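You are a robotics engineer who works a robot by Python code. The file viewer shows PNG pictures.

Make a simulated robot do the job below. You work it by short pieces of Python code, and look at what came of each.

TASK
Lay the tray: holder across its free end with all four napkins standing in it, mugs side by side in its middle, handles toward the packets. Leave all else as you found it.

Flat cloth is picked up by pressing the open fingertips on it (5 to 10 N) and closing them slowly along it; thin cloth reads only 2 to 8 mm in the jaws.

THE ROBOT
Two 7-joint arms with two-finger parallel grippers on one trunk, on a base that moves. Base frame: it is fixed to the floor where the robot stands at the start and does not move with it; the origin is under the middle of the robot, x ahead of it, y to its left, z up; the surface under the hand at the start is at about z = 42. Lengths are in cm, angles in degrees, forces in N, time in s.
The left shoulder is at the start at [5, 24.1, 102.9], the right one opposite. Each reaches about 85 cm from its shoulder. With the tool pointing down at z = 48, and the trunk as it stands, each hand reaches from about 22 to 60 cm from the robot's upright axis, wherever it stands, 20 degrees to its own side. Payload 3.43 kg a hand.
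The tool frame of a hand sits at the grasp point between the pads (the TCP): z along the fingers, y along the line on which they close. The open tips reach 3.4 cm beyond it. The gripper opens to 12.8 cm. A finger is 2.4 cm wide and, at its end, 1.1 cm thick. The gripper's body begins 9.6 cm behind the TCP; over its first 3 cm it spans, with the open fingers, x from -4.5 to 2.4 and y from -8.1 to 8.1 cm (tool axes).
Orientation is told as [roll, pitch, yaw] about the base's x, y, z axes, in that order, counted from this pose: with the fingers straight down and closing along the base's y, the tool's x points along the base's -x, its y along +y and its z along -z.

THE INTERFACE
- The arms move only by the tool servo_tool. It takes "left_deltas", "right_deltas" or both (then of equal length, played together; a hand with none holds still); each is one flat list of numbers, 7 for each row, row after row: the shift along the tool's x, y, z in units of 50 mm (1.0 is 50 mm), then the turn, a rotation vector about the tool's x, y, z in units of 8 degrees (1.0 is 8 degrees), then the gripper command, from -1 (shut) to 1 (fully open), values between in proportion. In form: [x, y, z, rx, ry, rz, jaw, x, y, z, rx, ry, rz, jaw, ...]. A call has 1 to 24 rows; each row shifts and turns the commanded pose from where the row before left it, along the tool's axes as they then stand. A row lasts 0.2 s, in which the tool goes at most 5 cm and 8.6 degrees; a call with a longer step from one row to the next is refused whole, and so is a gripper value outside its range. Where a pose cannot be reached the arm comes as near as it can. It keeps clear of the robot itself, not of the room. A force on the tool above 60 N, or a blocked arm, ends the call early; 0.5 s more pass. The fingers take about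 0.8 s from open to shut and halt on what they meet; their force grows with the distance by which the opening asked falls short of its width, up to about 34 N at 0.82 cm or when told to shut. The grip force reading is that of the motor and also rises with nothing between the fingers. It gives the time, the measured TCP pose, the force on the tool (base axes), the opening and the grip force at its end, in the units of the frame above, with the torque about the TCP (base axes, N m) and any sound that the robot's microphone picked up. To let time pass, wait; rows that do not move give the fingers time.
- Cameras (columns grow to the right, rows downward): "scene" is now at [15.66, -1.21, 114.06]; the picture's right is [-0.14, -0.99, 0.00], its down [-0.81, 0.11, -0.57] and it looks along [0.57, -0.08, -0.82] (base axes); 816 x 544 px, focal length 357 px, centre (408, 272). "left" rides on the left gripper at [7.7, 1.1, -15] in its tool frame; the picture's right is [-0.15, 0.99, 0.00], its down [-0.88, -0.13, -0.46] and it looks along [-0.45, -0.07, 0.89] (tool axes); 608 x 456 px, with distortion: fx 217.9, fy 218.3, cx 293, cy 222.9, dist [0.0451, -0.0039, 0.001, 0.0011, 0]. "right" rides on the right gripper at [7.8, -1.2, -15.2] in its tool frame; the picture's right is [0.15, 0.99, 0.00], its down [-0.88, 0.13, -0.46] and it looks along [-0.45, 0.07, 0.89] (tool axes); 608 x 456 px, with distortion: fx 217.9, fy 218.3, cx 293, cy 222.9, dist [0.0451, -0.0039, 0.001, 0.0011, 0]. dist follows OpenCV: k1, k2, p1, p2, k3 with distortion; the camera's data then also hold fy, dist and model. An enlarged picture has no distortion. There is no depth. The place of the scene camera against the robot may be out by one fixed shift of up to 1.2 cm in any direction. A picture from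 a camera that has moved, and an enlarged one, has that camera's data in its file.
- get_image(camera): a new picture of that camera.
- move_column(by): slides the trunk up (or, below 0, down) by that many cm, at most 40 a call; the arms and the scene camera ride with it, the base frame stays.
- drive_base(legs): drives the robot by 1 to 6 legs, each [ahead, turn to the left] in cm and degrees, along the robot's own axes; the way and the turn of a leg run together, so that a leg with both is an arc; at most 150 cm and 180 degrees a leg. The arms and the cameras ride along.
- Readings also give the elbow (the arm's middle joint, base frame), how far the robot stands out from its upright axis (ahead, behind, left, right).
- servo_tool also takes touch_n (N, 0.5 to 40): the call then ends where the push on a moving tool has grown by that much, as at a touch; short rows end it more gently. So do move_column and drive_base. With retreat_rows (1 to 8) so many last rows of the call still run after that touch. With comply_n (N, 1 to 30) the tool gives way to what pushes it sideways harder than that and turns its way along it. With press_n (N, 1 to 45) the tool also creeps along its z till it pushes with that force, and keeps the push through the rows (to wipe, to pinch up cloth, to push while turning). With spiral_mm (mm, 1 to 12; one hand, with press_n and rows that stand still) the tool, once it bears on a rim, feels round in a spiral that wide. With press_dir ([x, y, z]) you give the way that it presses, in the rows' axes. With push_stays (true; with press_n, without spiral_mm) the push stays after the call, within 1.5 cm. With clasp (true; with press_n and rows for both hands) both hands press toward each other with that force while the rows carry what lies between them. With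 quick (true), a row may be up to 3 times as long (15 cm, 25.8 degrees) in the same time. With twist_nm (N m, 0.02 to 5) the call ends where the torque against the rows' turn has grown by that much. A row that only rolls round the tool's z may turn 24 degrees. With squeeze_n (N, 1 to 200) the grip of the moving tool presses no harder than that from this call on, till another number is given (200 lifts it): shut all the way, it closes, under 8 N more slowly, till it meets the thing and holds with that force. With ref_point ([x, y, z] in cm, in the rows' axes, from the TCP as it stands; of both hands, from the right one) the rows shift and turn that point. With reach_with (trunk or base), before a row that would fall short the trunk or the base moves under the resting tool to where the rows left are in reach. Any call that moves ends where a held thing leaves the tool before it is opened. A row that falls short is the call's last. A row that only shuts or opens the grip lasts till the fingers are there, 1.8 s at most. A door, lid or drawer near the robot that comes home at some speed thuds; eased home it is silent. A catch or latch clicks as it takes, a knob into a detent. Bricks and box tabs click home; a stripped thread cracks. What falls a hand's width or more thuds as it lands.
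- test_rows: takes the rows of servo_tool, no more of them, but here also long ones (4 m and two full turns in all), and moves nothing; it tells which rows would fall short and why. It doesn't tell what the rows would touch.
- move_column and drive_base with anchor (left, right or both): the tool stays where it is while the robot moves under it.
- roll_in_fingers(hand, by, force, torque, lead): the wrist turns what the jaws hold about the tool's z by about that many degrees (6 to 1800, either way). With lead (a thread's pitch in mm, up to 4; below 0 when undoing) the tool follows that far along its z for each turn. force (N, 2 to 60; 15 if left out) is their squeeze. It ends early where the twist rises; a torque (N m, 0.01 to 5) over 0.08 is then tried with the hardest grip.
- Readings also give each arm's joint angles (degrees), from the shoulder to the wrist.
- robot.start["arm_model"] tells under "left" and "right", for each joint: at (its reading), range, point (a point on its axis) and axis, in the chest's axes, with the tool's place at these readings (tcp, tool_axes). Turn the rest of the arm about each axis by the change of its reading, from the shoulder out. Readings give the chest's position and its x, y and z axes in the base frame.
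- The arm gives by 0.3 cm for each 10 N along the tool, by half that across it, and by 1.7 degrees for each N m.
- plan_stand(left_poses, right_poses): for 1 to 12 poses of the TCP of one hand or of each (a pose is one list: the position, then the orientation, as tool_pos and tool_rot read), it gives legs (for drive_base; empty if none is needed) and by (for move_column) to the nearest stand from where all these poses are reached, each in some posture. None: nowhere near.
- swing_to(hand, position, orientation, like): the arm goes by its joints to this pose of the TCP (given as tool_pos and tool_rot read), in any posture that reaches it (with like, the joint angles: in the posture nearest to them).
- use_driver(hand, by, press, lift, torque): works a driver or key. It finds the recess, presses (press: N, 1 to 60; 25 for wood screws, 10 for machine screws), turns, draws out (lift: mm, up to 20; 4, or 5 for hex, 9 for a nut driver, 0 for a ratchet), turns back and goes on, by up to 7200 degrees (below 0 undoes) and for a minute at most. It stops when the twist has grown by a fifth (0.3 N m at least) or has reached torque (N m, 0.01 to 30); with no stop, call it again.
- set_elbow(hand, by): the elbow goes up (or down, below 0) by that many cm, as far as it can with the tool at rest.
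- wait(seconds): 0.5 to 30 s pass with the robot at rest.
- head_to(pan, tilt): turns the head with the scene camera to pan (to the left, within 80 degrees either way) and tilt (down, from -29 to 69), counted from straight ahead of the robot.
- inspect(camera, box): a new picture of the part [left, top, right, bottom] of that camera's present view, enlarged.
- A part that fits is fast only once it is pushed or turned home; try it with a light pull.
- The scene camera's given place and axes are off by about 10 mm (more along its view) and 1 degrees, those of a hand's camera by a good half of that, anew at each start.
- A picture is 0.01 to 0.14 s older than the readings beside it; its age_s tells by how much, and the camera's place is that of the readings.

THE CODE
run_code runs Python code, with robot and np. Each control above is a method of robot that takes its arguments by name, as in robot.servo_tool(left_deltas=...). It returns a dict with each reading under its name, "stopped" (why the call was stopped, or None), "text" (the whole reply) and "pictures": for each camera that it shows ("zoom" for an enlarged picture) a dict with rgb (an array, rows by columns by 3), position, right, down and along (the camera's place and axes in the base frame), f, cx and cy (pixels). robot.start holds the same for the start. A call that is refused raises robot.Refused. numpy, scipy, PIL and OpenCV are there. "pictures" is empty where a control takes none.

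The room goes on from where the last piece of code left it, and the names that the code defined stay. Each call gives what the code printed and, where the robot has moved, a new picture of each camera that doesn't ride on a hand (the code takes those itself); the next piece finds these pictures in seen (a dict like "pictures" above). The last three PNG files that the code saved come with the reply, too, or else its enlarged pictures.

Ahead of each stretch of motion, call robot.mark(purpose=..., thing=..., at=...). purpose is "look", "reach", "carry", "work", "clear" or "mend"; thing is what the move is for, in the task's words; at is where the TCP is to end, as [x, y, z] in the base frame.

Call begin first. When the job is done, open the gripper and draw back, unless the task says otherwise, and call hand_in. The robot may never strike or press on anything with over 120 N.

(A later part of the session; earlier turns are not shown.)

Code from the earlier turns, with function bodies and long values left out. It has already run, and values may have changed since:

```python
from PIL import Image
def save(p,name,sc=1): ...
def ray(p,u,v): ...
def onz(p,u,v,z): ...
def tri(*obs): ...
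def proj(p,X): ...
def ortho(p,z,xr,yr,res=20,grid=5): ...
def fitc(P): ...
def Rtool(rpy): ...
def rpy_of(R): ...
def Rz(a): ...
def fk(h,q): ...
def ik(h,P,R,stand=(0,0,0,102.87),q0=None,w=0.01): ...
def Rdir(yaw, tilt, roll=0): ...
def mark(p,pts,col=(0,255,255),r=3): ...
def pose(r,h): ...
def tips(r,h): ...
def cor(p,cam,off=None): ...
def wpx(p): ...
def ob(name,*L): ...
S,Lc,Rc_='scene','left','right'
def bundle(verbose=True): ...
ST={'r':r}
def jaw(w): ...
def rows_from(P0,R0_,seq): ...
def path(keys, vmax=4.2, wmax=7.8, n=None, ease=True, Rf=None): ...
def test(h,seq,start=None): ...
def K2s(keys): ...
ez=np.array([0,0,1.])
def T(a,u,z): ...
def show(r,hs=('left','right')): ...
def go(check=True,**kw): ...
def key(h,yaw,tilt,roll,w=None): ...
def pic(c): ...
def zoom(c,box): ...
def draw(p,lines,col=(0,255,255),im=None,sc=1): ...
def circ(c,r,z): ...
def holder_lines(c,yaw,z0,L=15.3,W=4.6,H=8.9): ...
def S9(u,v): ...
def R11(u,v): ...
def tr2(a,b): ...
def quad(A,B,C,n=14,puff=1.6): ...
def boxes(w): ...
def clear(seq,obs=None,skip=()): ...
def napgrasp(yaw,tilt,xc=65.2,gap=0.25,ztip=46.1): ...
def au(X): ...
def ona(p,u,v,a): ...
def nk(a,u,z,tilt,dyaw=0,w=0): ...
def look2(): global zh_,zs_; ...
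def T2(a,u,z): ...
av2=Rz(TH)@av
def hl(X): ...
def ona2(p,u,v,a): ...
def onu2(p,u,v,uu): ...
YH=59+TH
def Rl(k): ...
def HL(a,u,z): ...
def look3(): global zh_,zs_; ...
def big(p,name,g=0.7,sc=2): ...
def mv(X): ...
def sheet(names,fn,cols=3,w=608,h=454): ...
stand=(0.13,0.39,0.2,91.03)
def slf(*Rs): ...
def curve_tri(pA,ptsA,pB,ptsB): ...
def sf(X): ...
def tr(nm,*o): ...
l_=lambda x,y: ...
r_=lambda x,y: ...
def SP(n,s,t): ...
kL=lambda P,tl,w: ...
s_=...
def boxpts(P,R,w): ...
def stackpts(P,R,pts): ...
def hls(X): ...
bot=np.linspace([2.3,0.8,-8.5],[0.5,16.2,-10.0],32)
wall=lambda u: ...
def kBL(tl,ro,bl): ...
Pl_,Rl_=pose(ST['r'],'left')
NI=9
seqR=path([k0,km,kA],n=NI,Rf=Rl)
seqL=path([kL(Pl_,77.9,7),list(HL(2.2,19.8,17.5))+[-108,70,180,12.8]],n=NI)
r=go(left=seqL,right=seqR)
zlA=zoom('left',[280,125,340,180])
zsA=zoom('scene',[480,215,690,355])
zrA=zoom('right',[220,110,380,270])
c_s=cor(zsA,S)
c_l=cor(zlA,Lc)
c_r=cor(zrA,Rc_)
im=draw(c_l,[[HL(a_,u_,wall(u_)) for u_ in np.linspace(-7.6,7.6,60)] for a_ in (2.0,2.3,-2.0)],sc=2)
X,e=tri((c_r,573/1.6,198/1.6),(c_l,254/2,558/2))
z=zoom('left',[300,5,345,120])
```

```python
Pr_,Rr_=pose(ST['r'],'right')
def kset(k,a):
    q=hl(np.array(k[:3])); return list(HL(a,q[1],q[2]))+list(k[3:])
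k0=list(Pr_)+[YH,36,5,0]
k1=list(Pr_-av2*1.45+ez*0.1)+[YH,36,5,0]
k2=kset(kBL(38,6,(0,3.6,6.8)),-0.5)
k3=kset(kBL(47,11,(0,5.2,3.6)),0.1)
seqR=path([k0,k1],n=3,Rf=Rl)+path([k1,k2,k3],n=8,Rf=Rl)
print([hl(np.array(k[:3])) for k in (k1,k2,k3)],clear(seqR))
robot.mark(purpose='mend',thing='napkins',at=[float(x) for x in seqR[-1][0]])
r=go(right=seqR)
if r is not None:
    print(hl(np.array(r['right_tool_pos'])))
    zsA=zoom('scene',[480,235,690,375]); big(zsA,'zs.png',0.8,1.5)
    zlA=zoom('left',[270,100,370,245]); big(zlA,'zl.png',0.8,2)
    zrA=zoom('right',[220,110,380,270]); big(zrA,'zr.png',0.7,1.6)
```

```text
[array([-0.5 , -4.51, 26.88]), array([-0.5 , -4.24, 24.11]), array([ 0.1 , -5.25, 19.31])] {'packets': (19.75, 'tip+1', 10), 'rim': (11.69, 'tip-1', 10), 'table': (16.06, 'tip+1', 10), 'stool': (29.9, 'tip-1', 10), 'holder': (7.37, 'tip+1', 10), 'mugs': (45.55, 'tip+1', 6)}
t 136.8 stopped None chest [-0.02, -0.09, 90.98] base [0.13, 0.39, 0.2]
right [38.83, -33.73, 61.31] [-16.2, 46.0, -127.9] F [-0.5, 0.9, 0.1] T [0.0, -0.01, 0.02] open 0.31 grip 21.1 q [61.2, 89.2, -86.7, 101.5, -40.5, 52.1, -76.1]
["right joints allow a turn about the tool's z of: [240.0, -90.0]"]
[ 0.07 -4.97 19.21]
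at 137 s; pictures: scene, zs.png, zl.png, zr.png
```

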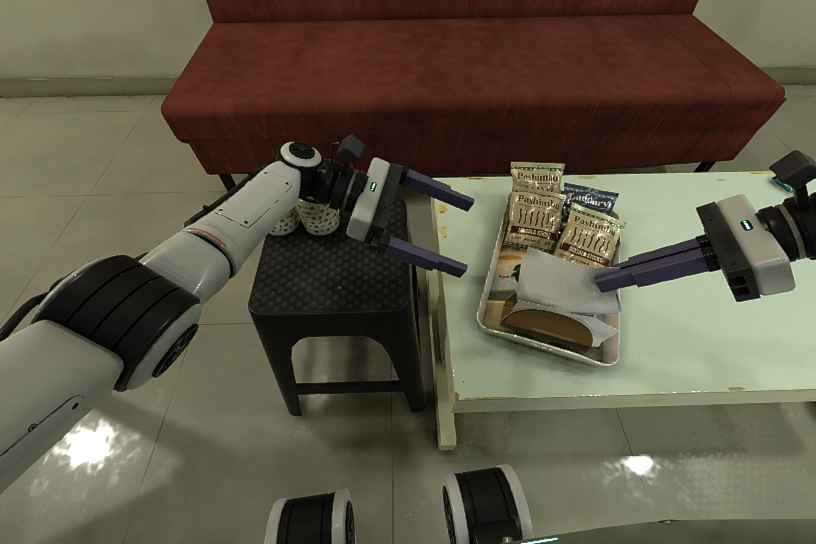

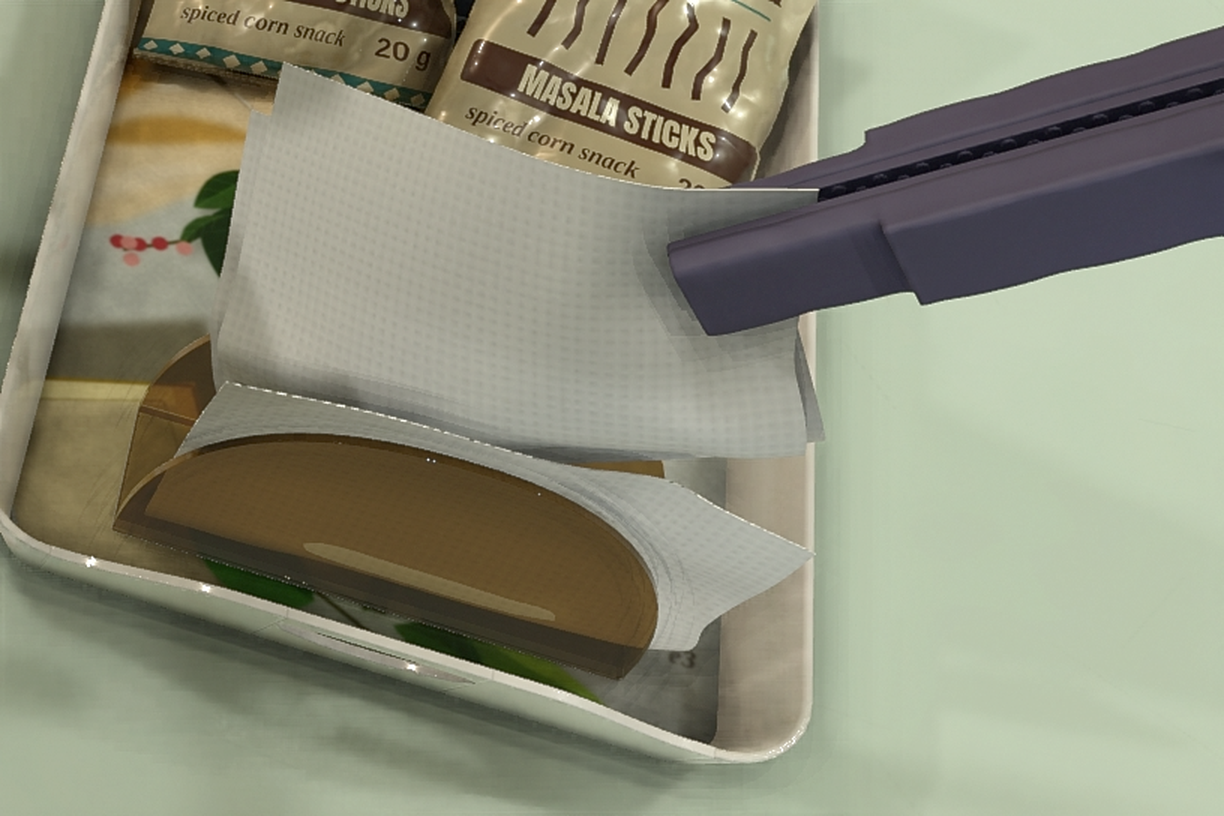

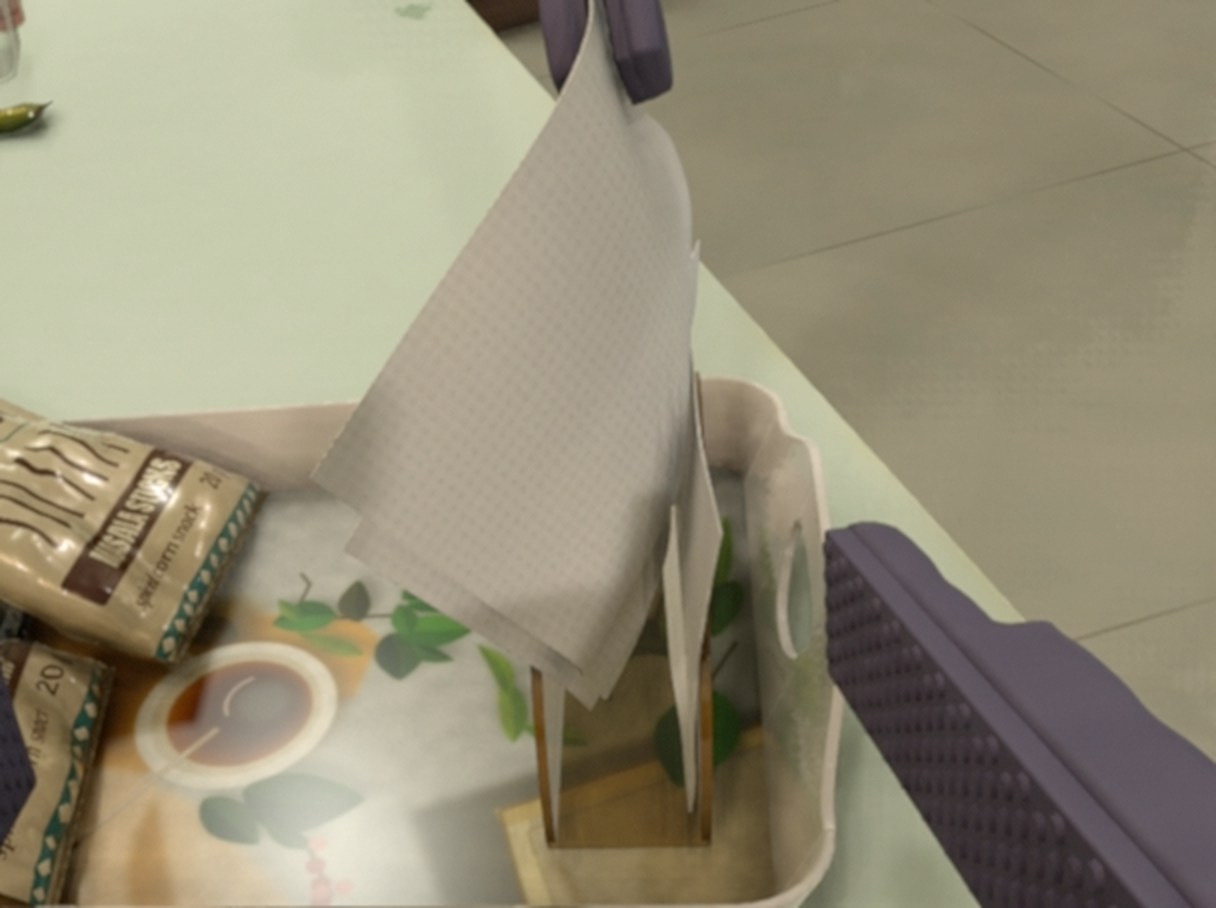

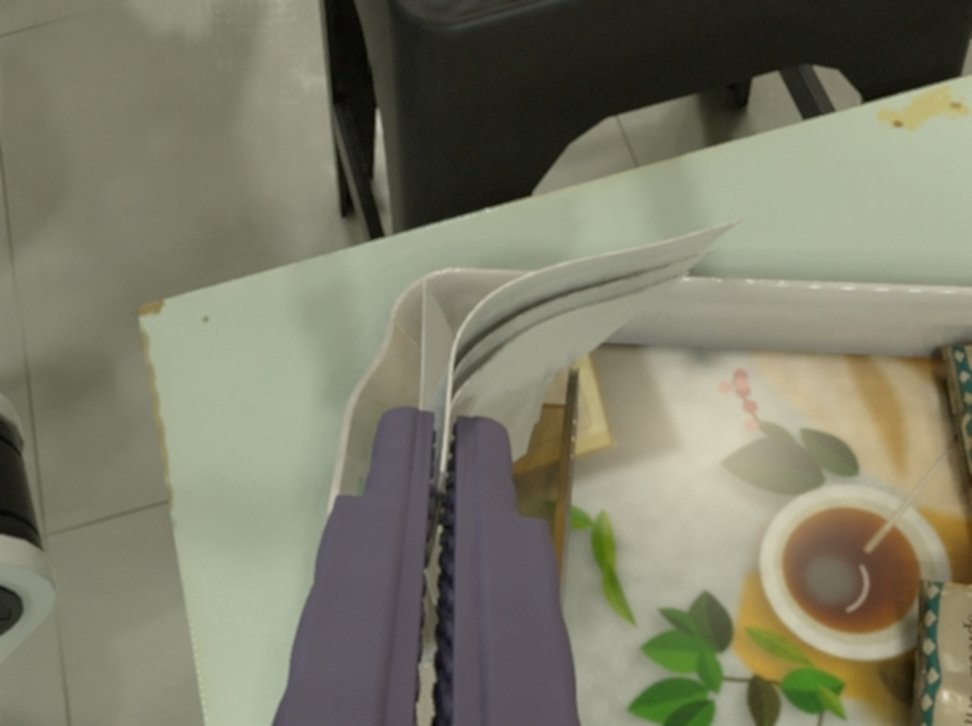

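```python
zsA=zoom('scene',[480,235,690,375]); zlA=zoom('left',[270,100,370,245]); zrA=zoom('right',[220,110,380,270])
c_s=cor(zsA,S); c_l=cor(zlA,Lc); c_r=cor(zrA,Rc_)
def th(nm,*o):
    X,e=tri(*o); print(nm,hl(X),e); return X
th('n2 TL',s_(282,62),l_(312,477),r_(741,219))
th('n3 TL',s_(251,112),l_(343,550),r_(703,256))
for nm,b in {'c1':(591,708),'c2':(608,697),'c3':(583,675)}.items():
    print(nm,[hl(onu2(c_l,b[0]/2,b[1]/2,uu)) for uu in (5,5.5,6,6.5,7)])
z=zoom('left',[300,185,345,225]); big(z,'zl.png',0.8,1.8)
z=zoom('right',[285,160,335,225]); big(z,'zr.png',0.8,1.8)
```

```text
Traceback (most recent call last):
  File "code93", line 5, in <module>
    th('n2 TL',s_(282,62),l_(312,477),r_(741,219))
               ~~^^^^^^^^
TypeError: 'tuple' object is not callable
at 137 s; pictures: 322_zoom.png, 323_zoom.png, 324_zoom.png
```

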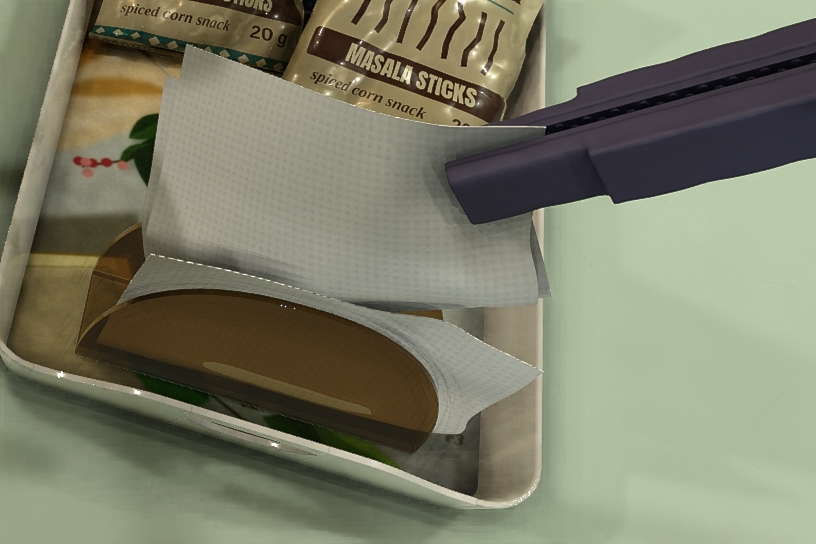

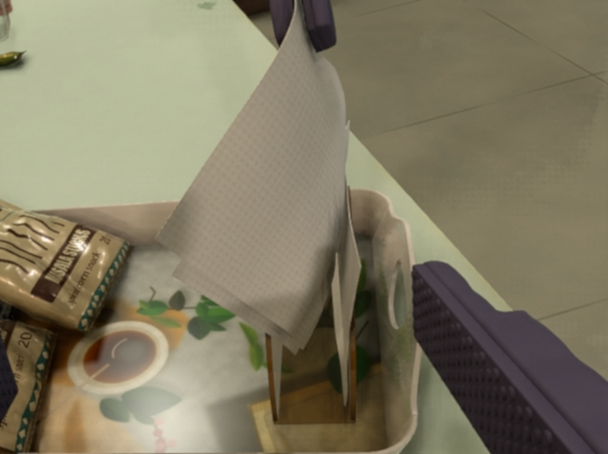

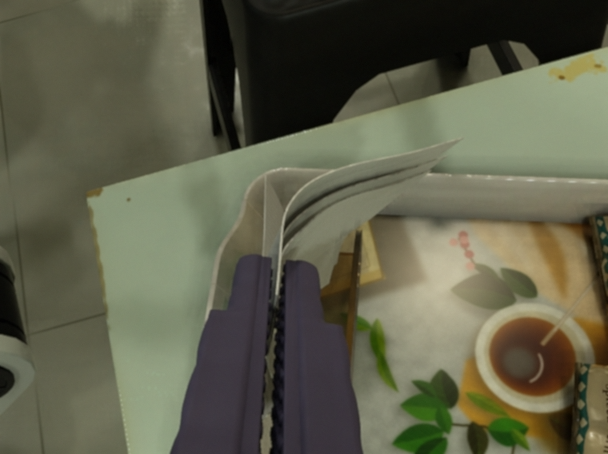

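```python
oS=lambda x,y:(c_s,x/1.5,y/1.5); oL=lambda x,y:(c_l,x/2,y/2); oR=lambda x,y:(c_r,x/1.6,y/1.6)
th('n2 TL',oS(282,62),oL(312,477),oR(741,219))
th('n3 TL',oS(251,112),oL(343,550),oR(703,256))
for nm,b in {'c1':(591,708),'c2':(608,697),'c3':(583,675)}.items():
    print(nm,[hl(onu2(c_l,b[0]/2,b[1]/2,uu)) for uu in (5,5.5,6,6.5,7)])
z=zoom('left',[300,185,345,225]); big(z,'zl.png',0.8,1.8)
z=zoom('right',[285,160,335,225]); big(z,'zr.png',0.8,1.8)
```

```text
n2 TL [ 6.46  7.13 13.2 ] [0.1, 0.06, 0.08]
n3 TL [ 5.92  7.39 11.29] [0.17, 0.17, 0.32]
c1 [array([0.91, 5.  , 3.4 ]), array([0.87, 5.5 , 3.9 ]), array([0.83, 6.  , 4.4 ]), array([0.78, 6.5 , 4.89]), array([0.74, 7.  , 5.39])]
c2 [array([0.42, 5.  , 3.81]), array([0.39, 5.5 , 4.3 ]), array([0.35, 6.  , 4.79]), array([0.32, 6.5 , 5.28]), array([0.28, 7.  , 5.77])]
c3 [array([1.05, 5.  , 4.68]), array([1.  , 5.5 , 5.15]), array([0.96, 6.  , 5.63]), array([0.91, 6.5 , 6.1 ]), array([0.87, 7.  , 6.57])]
at 137 s; pictures: zl.png, zr.png
```

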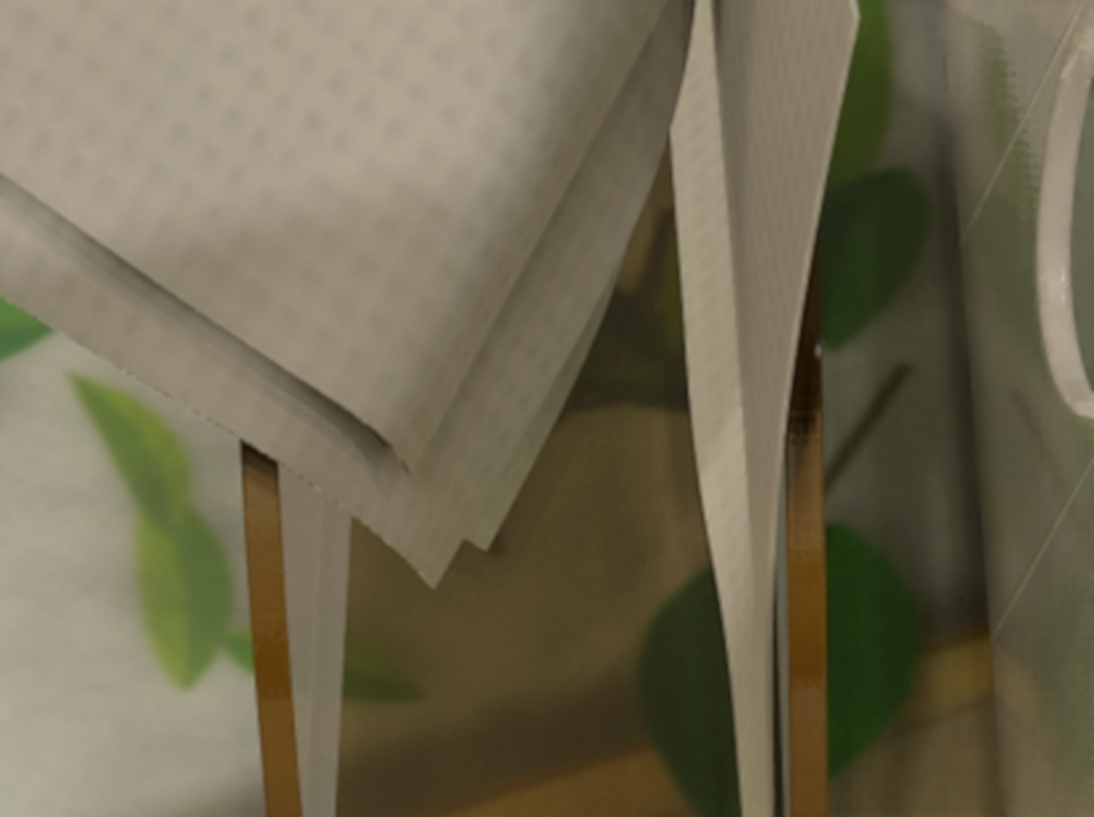

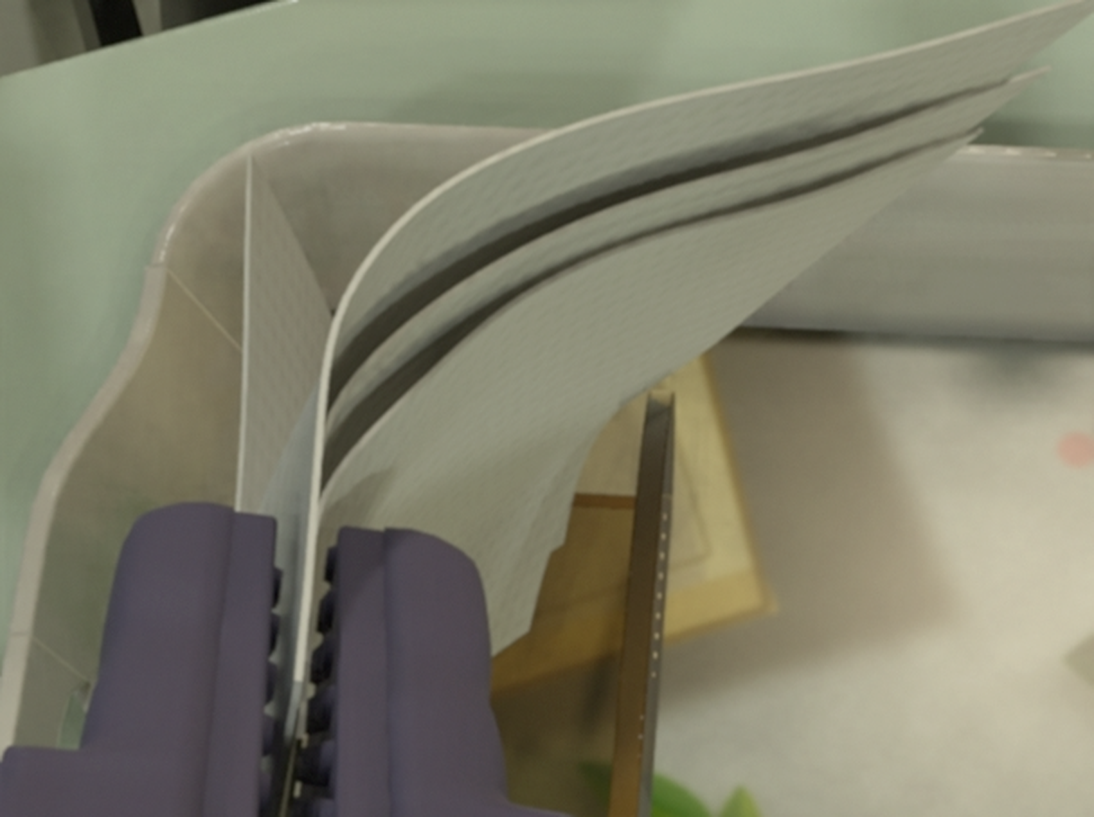

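```python
Pr_,Rr_=pose(ST['r'],'right')
k0=list(Pr_)+[YH,47,11,0]
k4=kset(kBL(58,20,(0,6.0,2.4)),1.0)
k5=list(HL(1.9,-9.6,10.3))+[YH,70,30,0]
seqR=path([k0,k4,k5],n=11,Rf=Rl)
for P_,R_,j_ in seqR[1::2]+seqR[-1:]: print(hl(P_),hls(stackpts(P_,R_,bot))[[0,-1]].round(1).tolist())
print(clear(seqR))
robot.mark(purpose='mend',thing='napkins',at=[float(x) for x in seqR[-1][0]])
r=go(right=seqR)
def views():
    global zsA,zlA,zrA,c_s,c_l,c_r
    zsA=zoom('scene',[485,265,650,375]); big(zsA,'zs.png',0.8,1.5)
    zlA=zoom('left',[290,135,355,243]); big(zlA,'zl.png',0.8,2)
    zrA=zoom('right',[220,110,380,270]); big(zrA,'zr.png',0.7,1.6)
    c_s=cor(zsA,S); c_l=cor(zlA,Lc); c_r=cor(zrA,Rc_)
    print('TCP',hl(np.array(ST['r']['right_tool_pos'])))
if r is not None: views()
```

```text
[ 0.36 -5.69 18.14] [[0.6, -8.1, 9.6], [-2.8, 5.7, 3.2]]
[ 0.77 -6.73 16.42] [[0.4, -8.4, 7.8], [-3.1, 5.9, 2.7]]
[ 1.16 -7.71 14.57] [[0.1, -8.7, 5.8], [-3.2, 6.1, 2.2]]
[ 1.53 -8.66 12.56] [[-0.1, -8.9, 3.9], [-3.2, 6.2, 1.6]]
[ 1.84 -9.45 10.69] [[-0.3, -9.1, 2.1], [-3.0, 6.2, 1.0]]
[ 1.9 -9.6 10.3] [[-0.4, -9.1, 1.8], [-2.9, 6.2, 0.9]]
{'packets': (12.74, 'fing+1', 10), 'rim': (5.37, 'fing+1', 10), 'table': (5.98, 'body', 10), 'stool': (29.68, 'tip-1', 0), 'holder': (1.56, 'tip+1', 10), 'mugs': (45.76, 'tip+1', 0)}
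t 139.8 stopped None chest [-0.02, 0.03, 91.08] base [0.13, 0.39, 0.2]
right [38.37, -38.65, 52.5] [-59.0, 54.7, -170.2] F [0.2, -0.3, 0.1] T [-0.01, -0.03, 0.01] open 0.31 grip 21.0 q [45.1, 69.8, -96.8, 58.7, 3.6, 77.6, -107.1]
["right joints allow a turn about the tool's z of: [290.0, -70.0]"]
TCP [ 1.85 -9.58 10.4 ]
at 140 s; pictures: scene, zs.png, zl.png, zr.png
```

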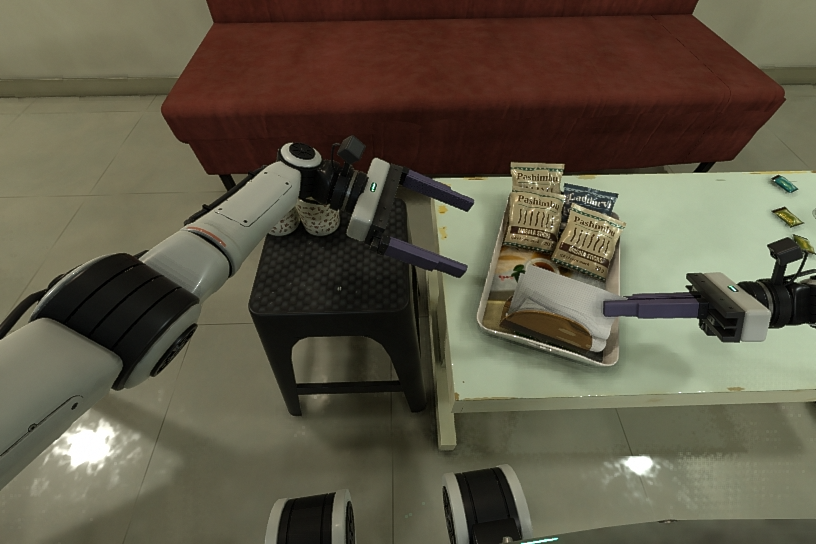

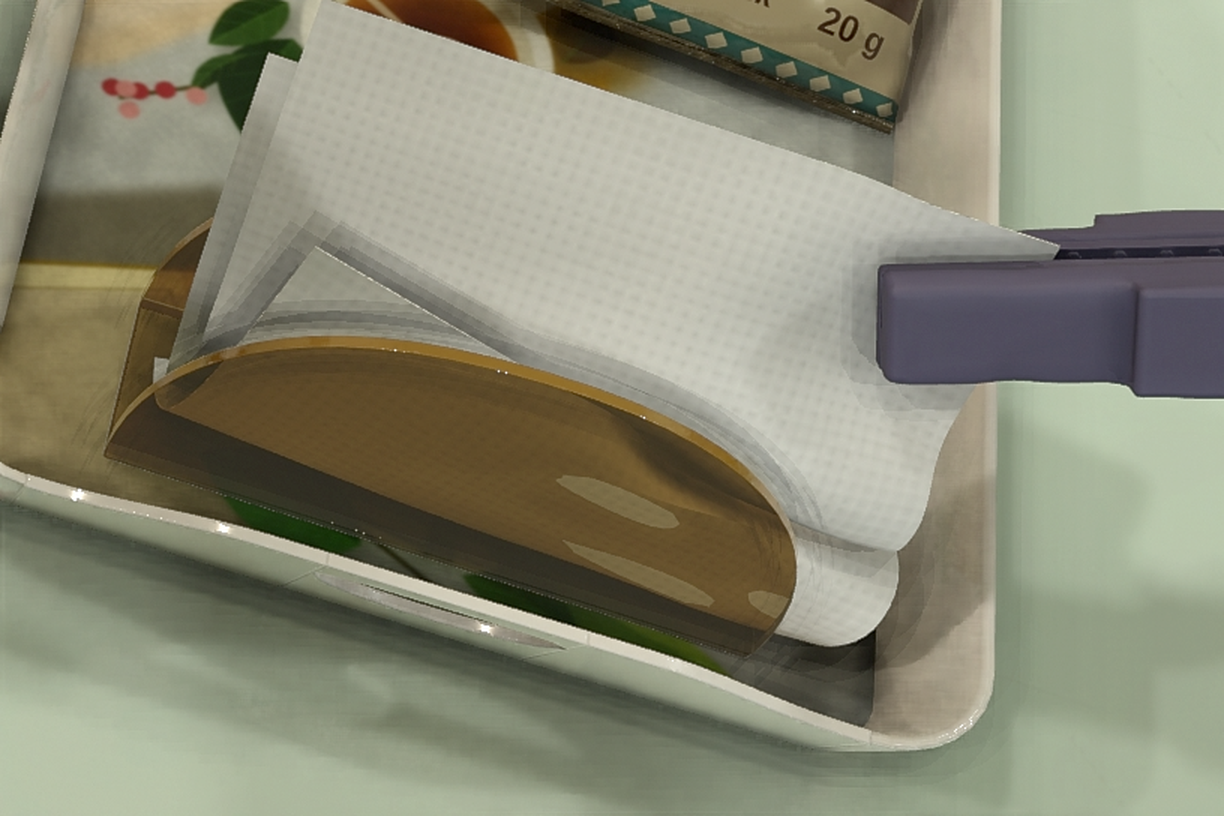

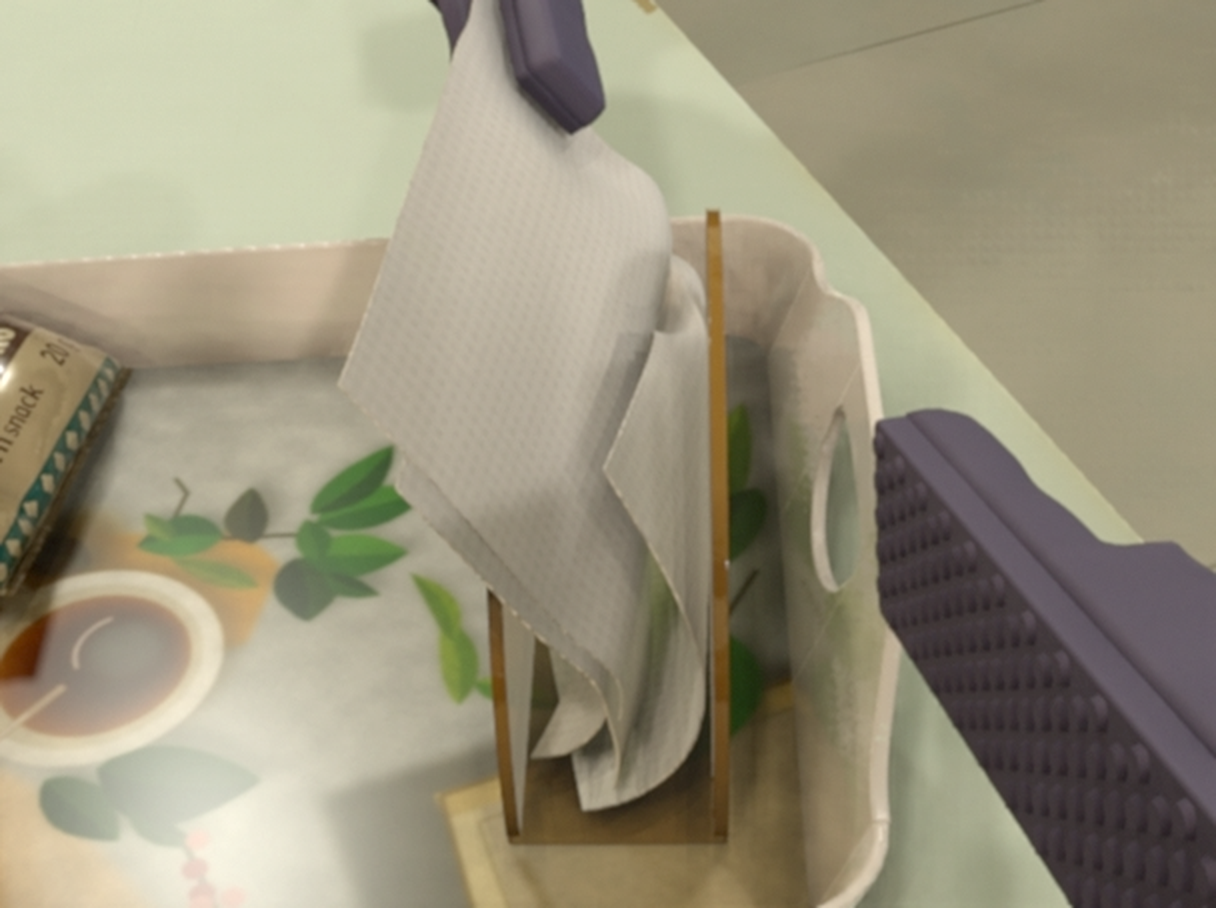

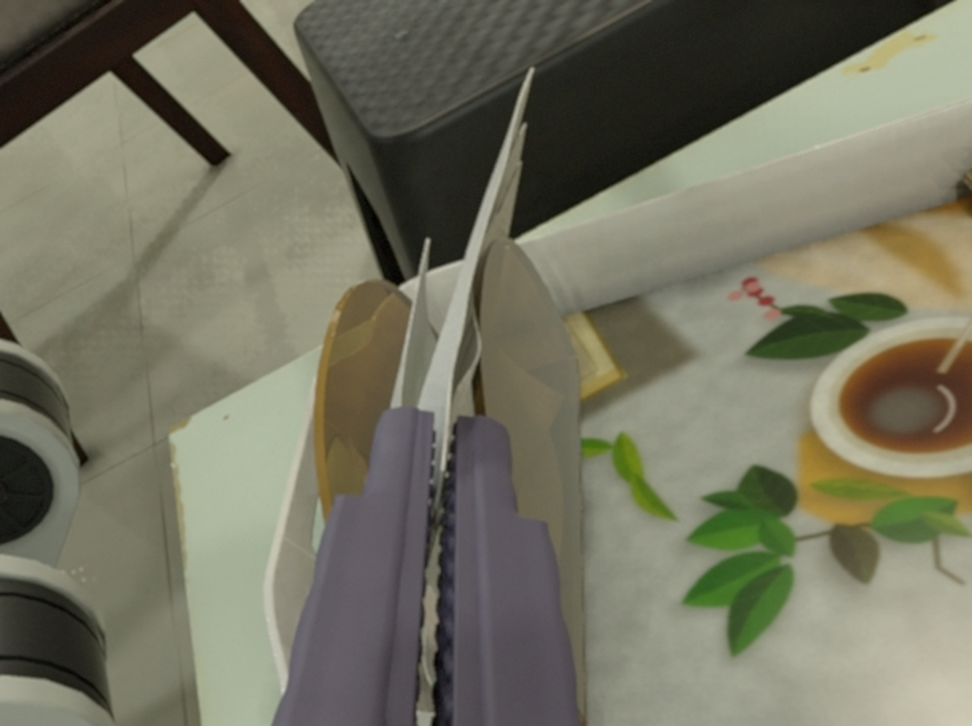

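```python
z1_=zoom('left',[310,195,345,240]); big(z1_,'zl.png',0.8,2)
z2_=zoom('left',[312,150,345,195]); big(z2_,'zl2.png',0.8,2)
z3_=zoom('scene',[555,305,625,360]); big(z3_,'zs.png',0.55,1.5)
```

```text
at 140 s; pictures: zl.png, zl2.png, zs.png
```

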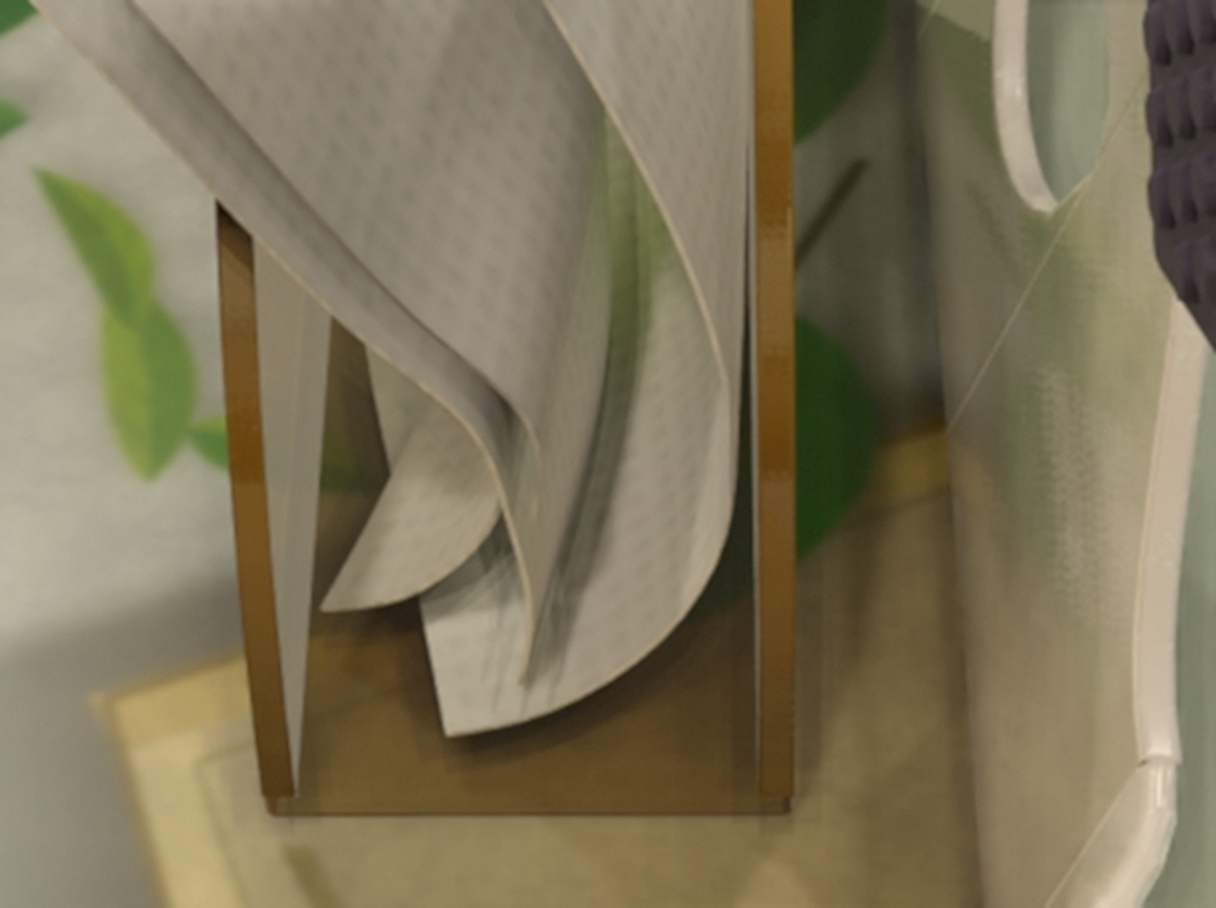

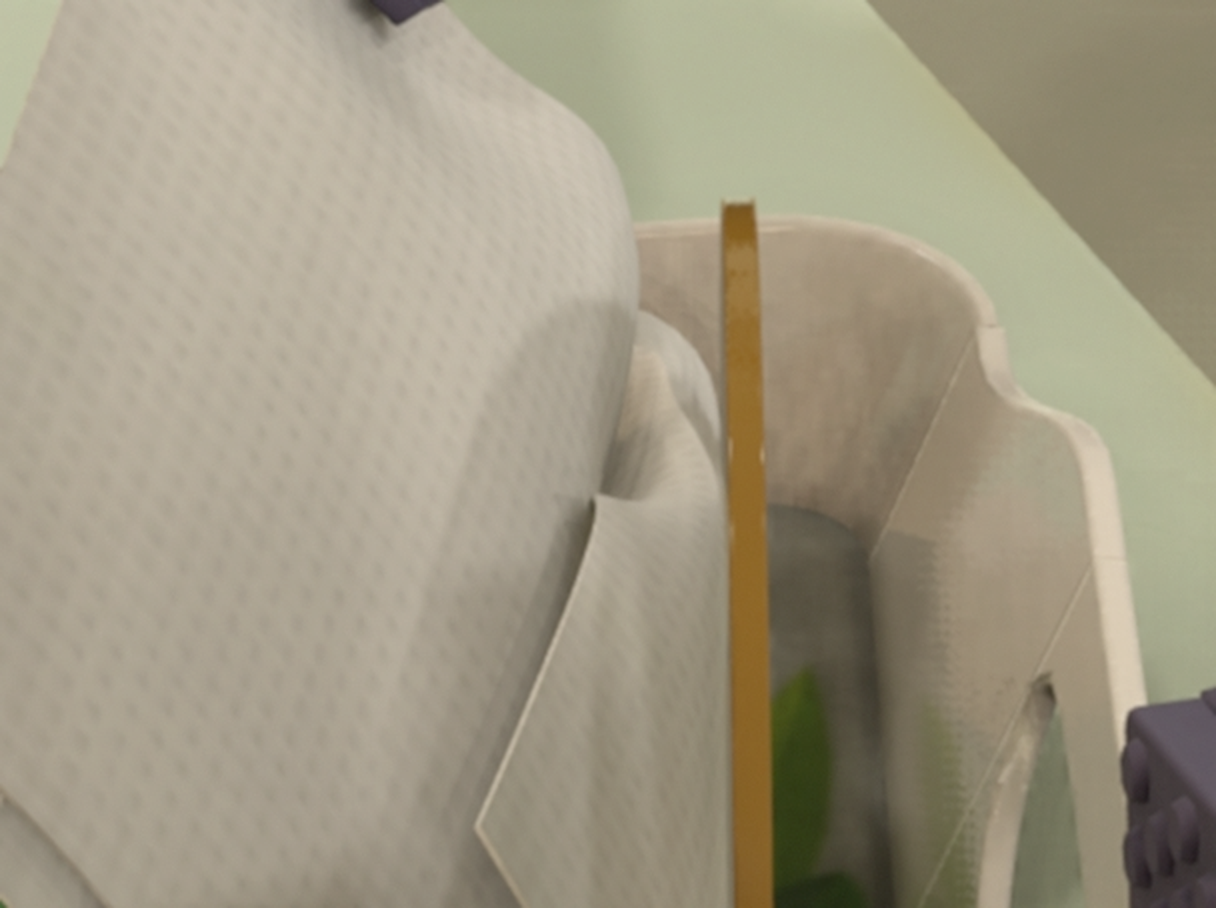

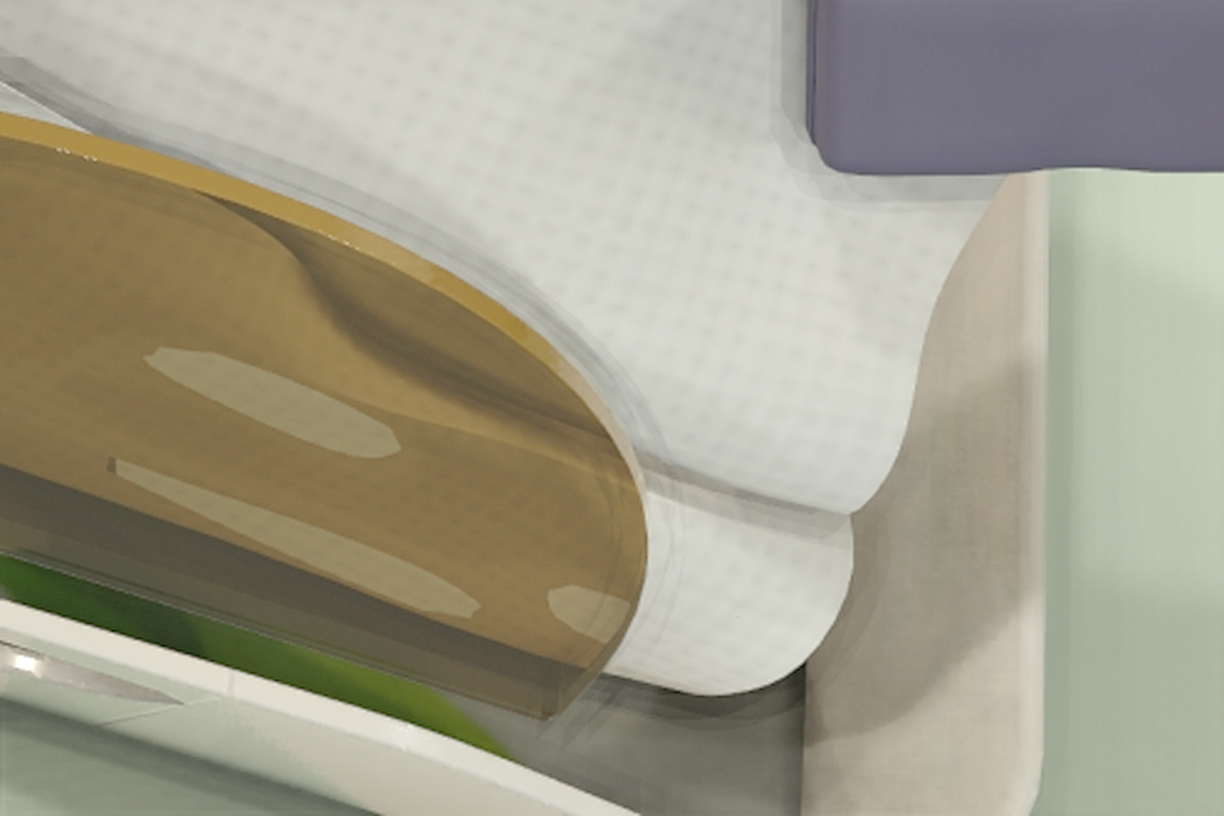

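```python
Pr_,Rr_=pose(ST['r'],'right')
kb0=list(HL(-0.2,-5.0,19.4))+[YH,47,11,0]
seqR=path([list(Pr_)+[YH,70,30,0],kset(k4,0.7),kb0],n=11,Rf=Rl)
print(clear(seqR))
robot.mark(purpose='mend',thing='napkins',at=[float(x) for x in seqR[-1][0]])
r=go(right=seqR)
if r is not None:
    zsA=zoom('scene',[480,235,690,375]); big(zsA,'zs.png',0.7,1.5)
    zlA=zoom('left',[280,115,365,245]); big(zlA,'zl.png',0.8,2)
    zrA=zoom('right',[220,110,380,270]); big(zrA,'zr.png',0.7,1.6)
```

```text
{'packets': (13.11, 'body', 0), 'rim': (6.07, 'fing+1', 0), 'table': (6.91, 'body', 0), 'stool': (29.69, 'tip-1', 10), 'holder': (1.87, 'tip+1', 0), 'mugs': (45.64, 'tip+1', 10)}
t 142.9 stopped None chest [-0.02, 0.03, 91.08] base [0.13, 0.39, 0.2]
right [38.69, -33.85, 61.24] [-16.3, 45.7, -128.4] F [0.3, 0.2, 0.4] T [-0.02, 0.03, 0.03] open 0.31 grip 21.2 q [64.1, 89.6, -90.0, 102.0, -40.9, 51.7, -75.6]
["right joints allow a turn about the tool's z of: [240.0, -90.0]"]
at 143 s; pictures: scene, zs.png, zl.png, zr.png
```

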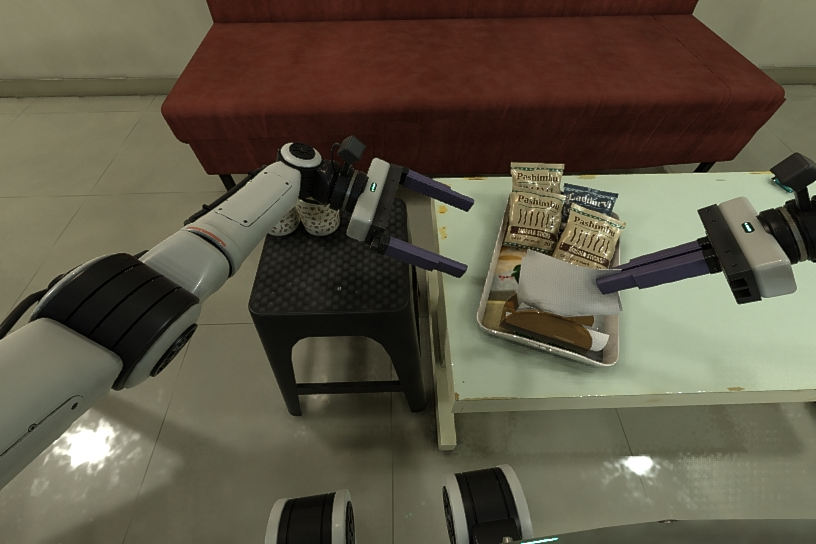

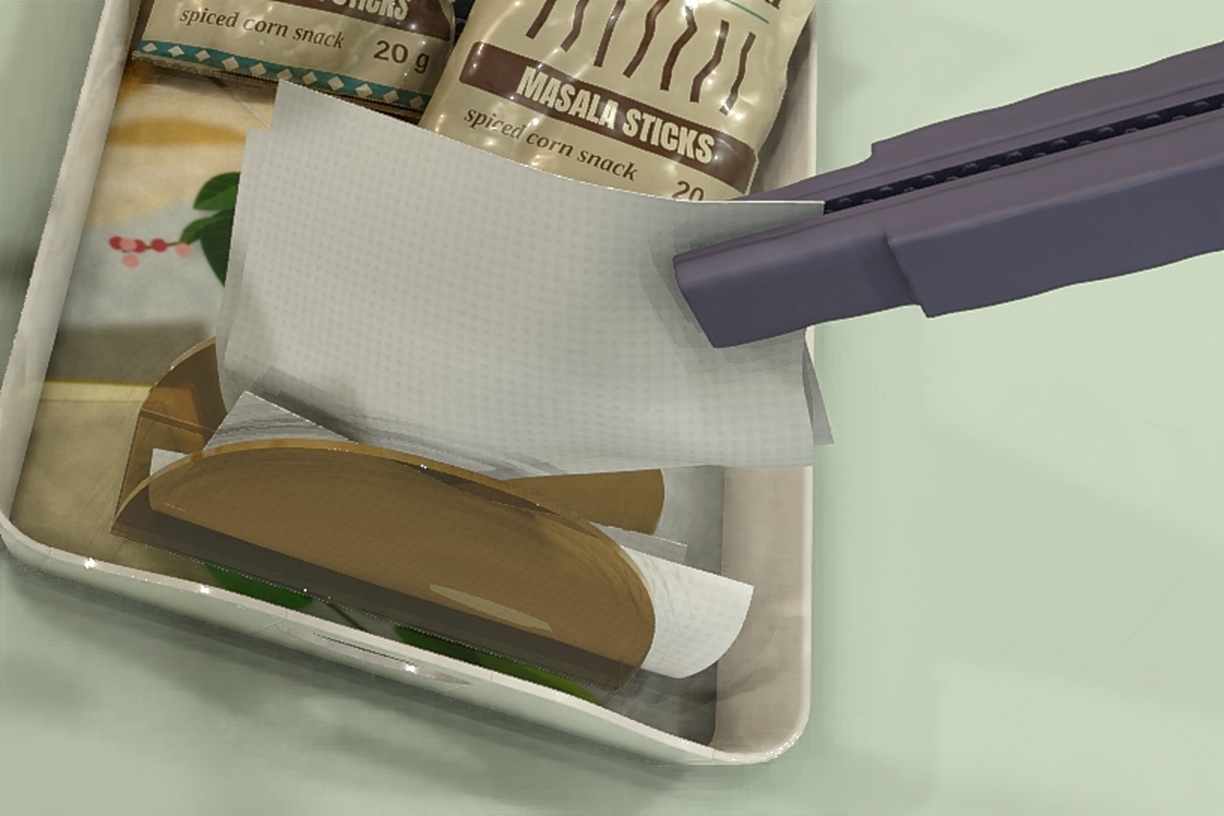

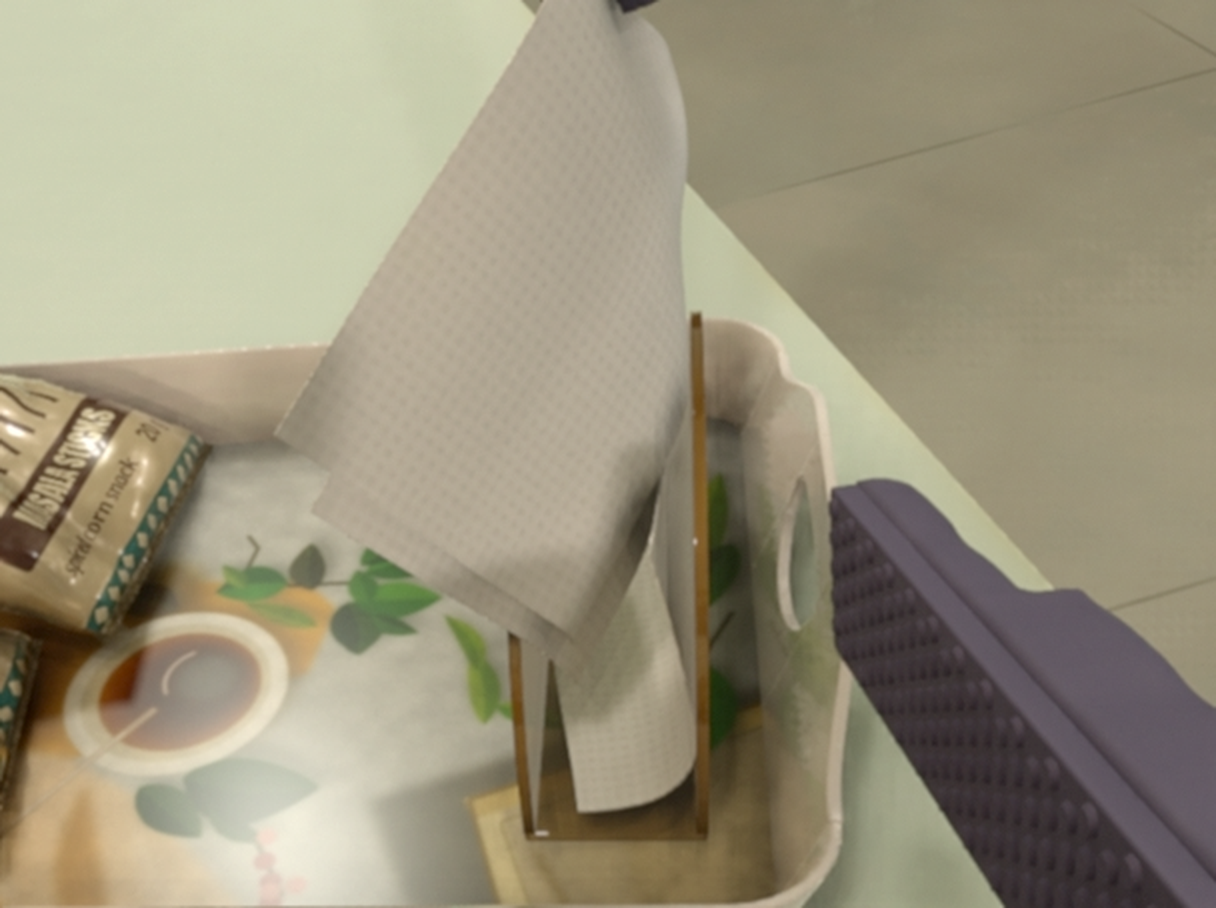

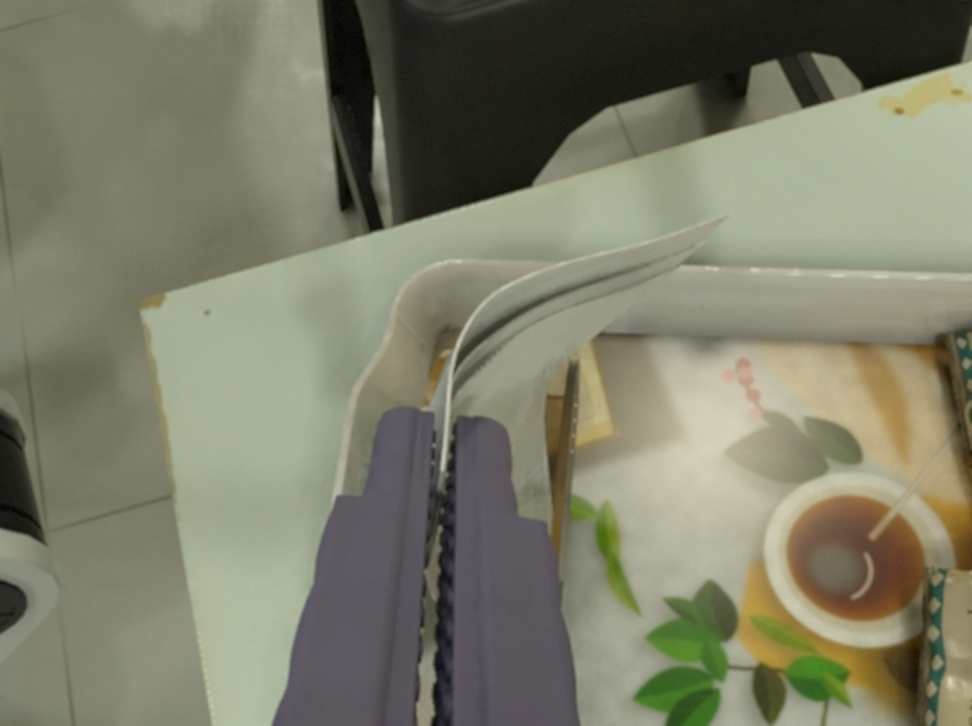

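```python
zsB=zoom('scene',[495,290,625,365]); big(zsB,'zs.png',0.55,1.6)
zlB=zoom('left',[308,165,348,240]); big(zlB,'zl.png',0.8,2)
c_s=cor(zsB,S); c_l=cor(zlB,Lc)
im=draw(c_s,[[HL(a_,u_,wall(u_)) for u_ in np.linspace(-7.6,7.6,60)] for a_ in (2.0,-2.3)],sc=1.6); Image.fromarray(im).save('zs2.png')
```

```text
at 143 s; pictures: zs.png, zl.png, zs2.png
```

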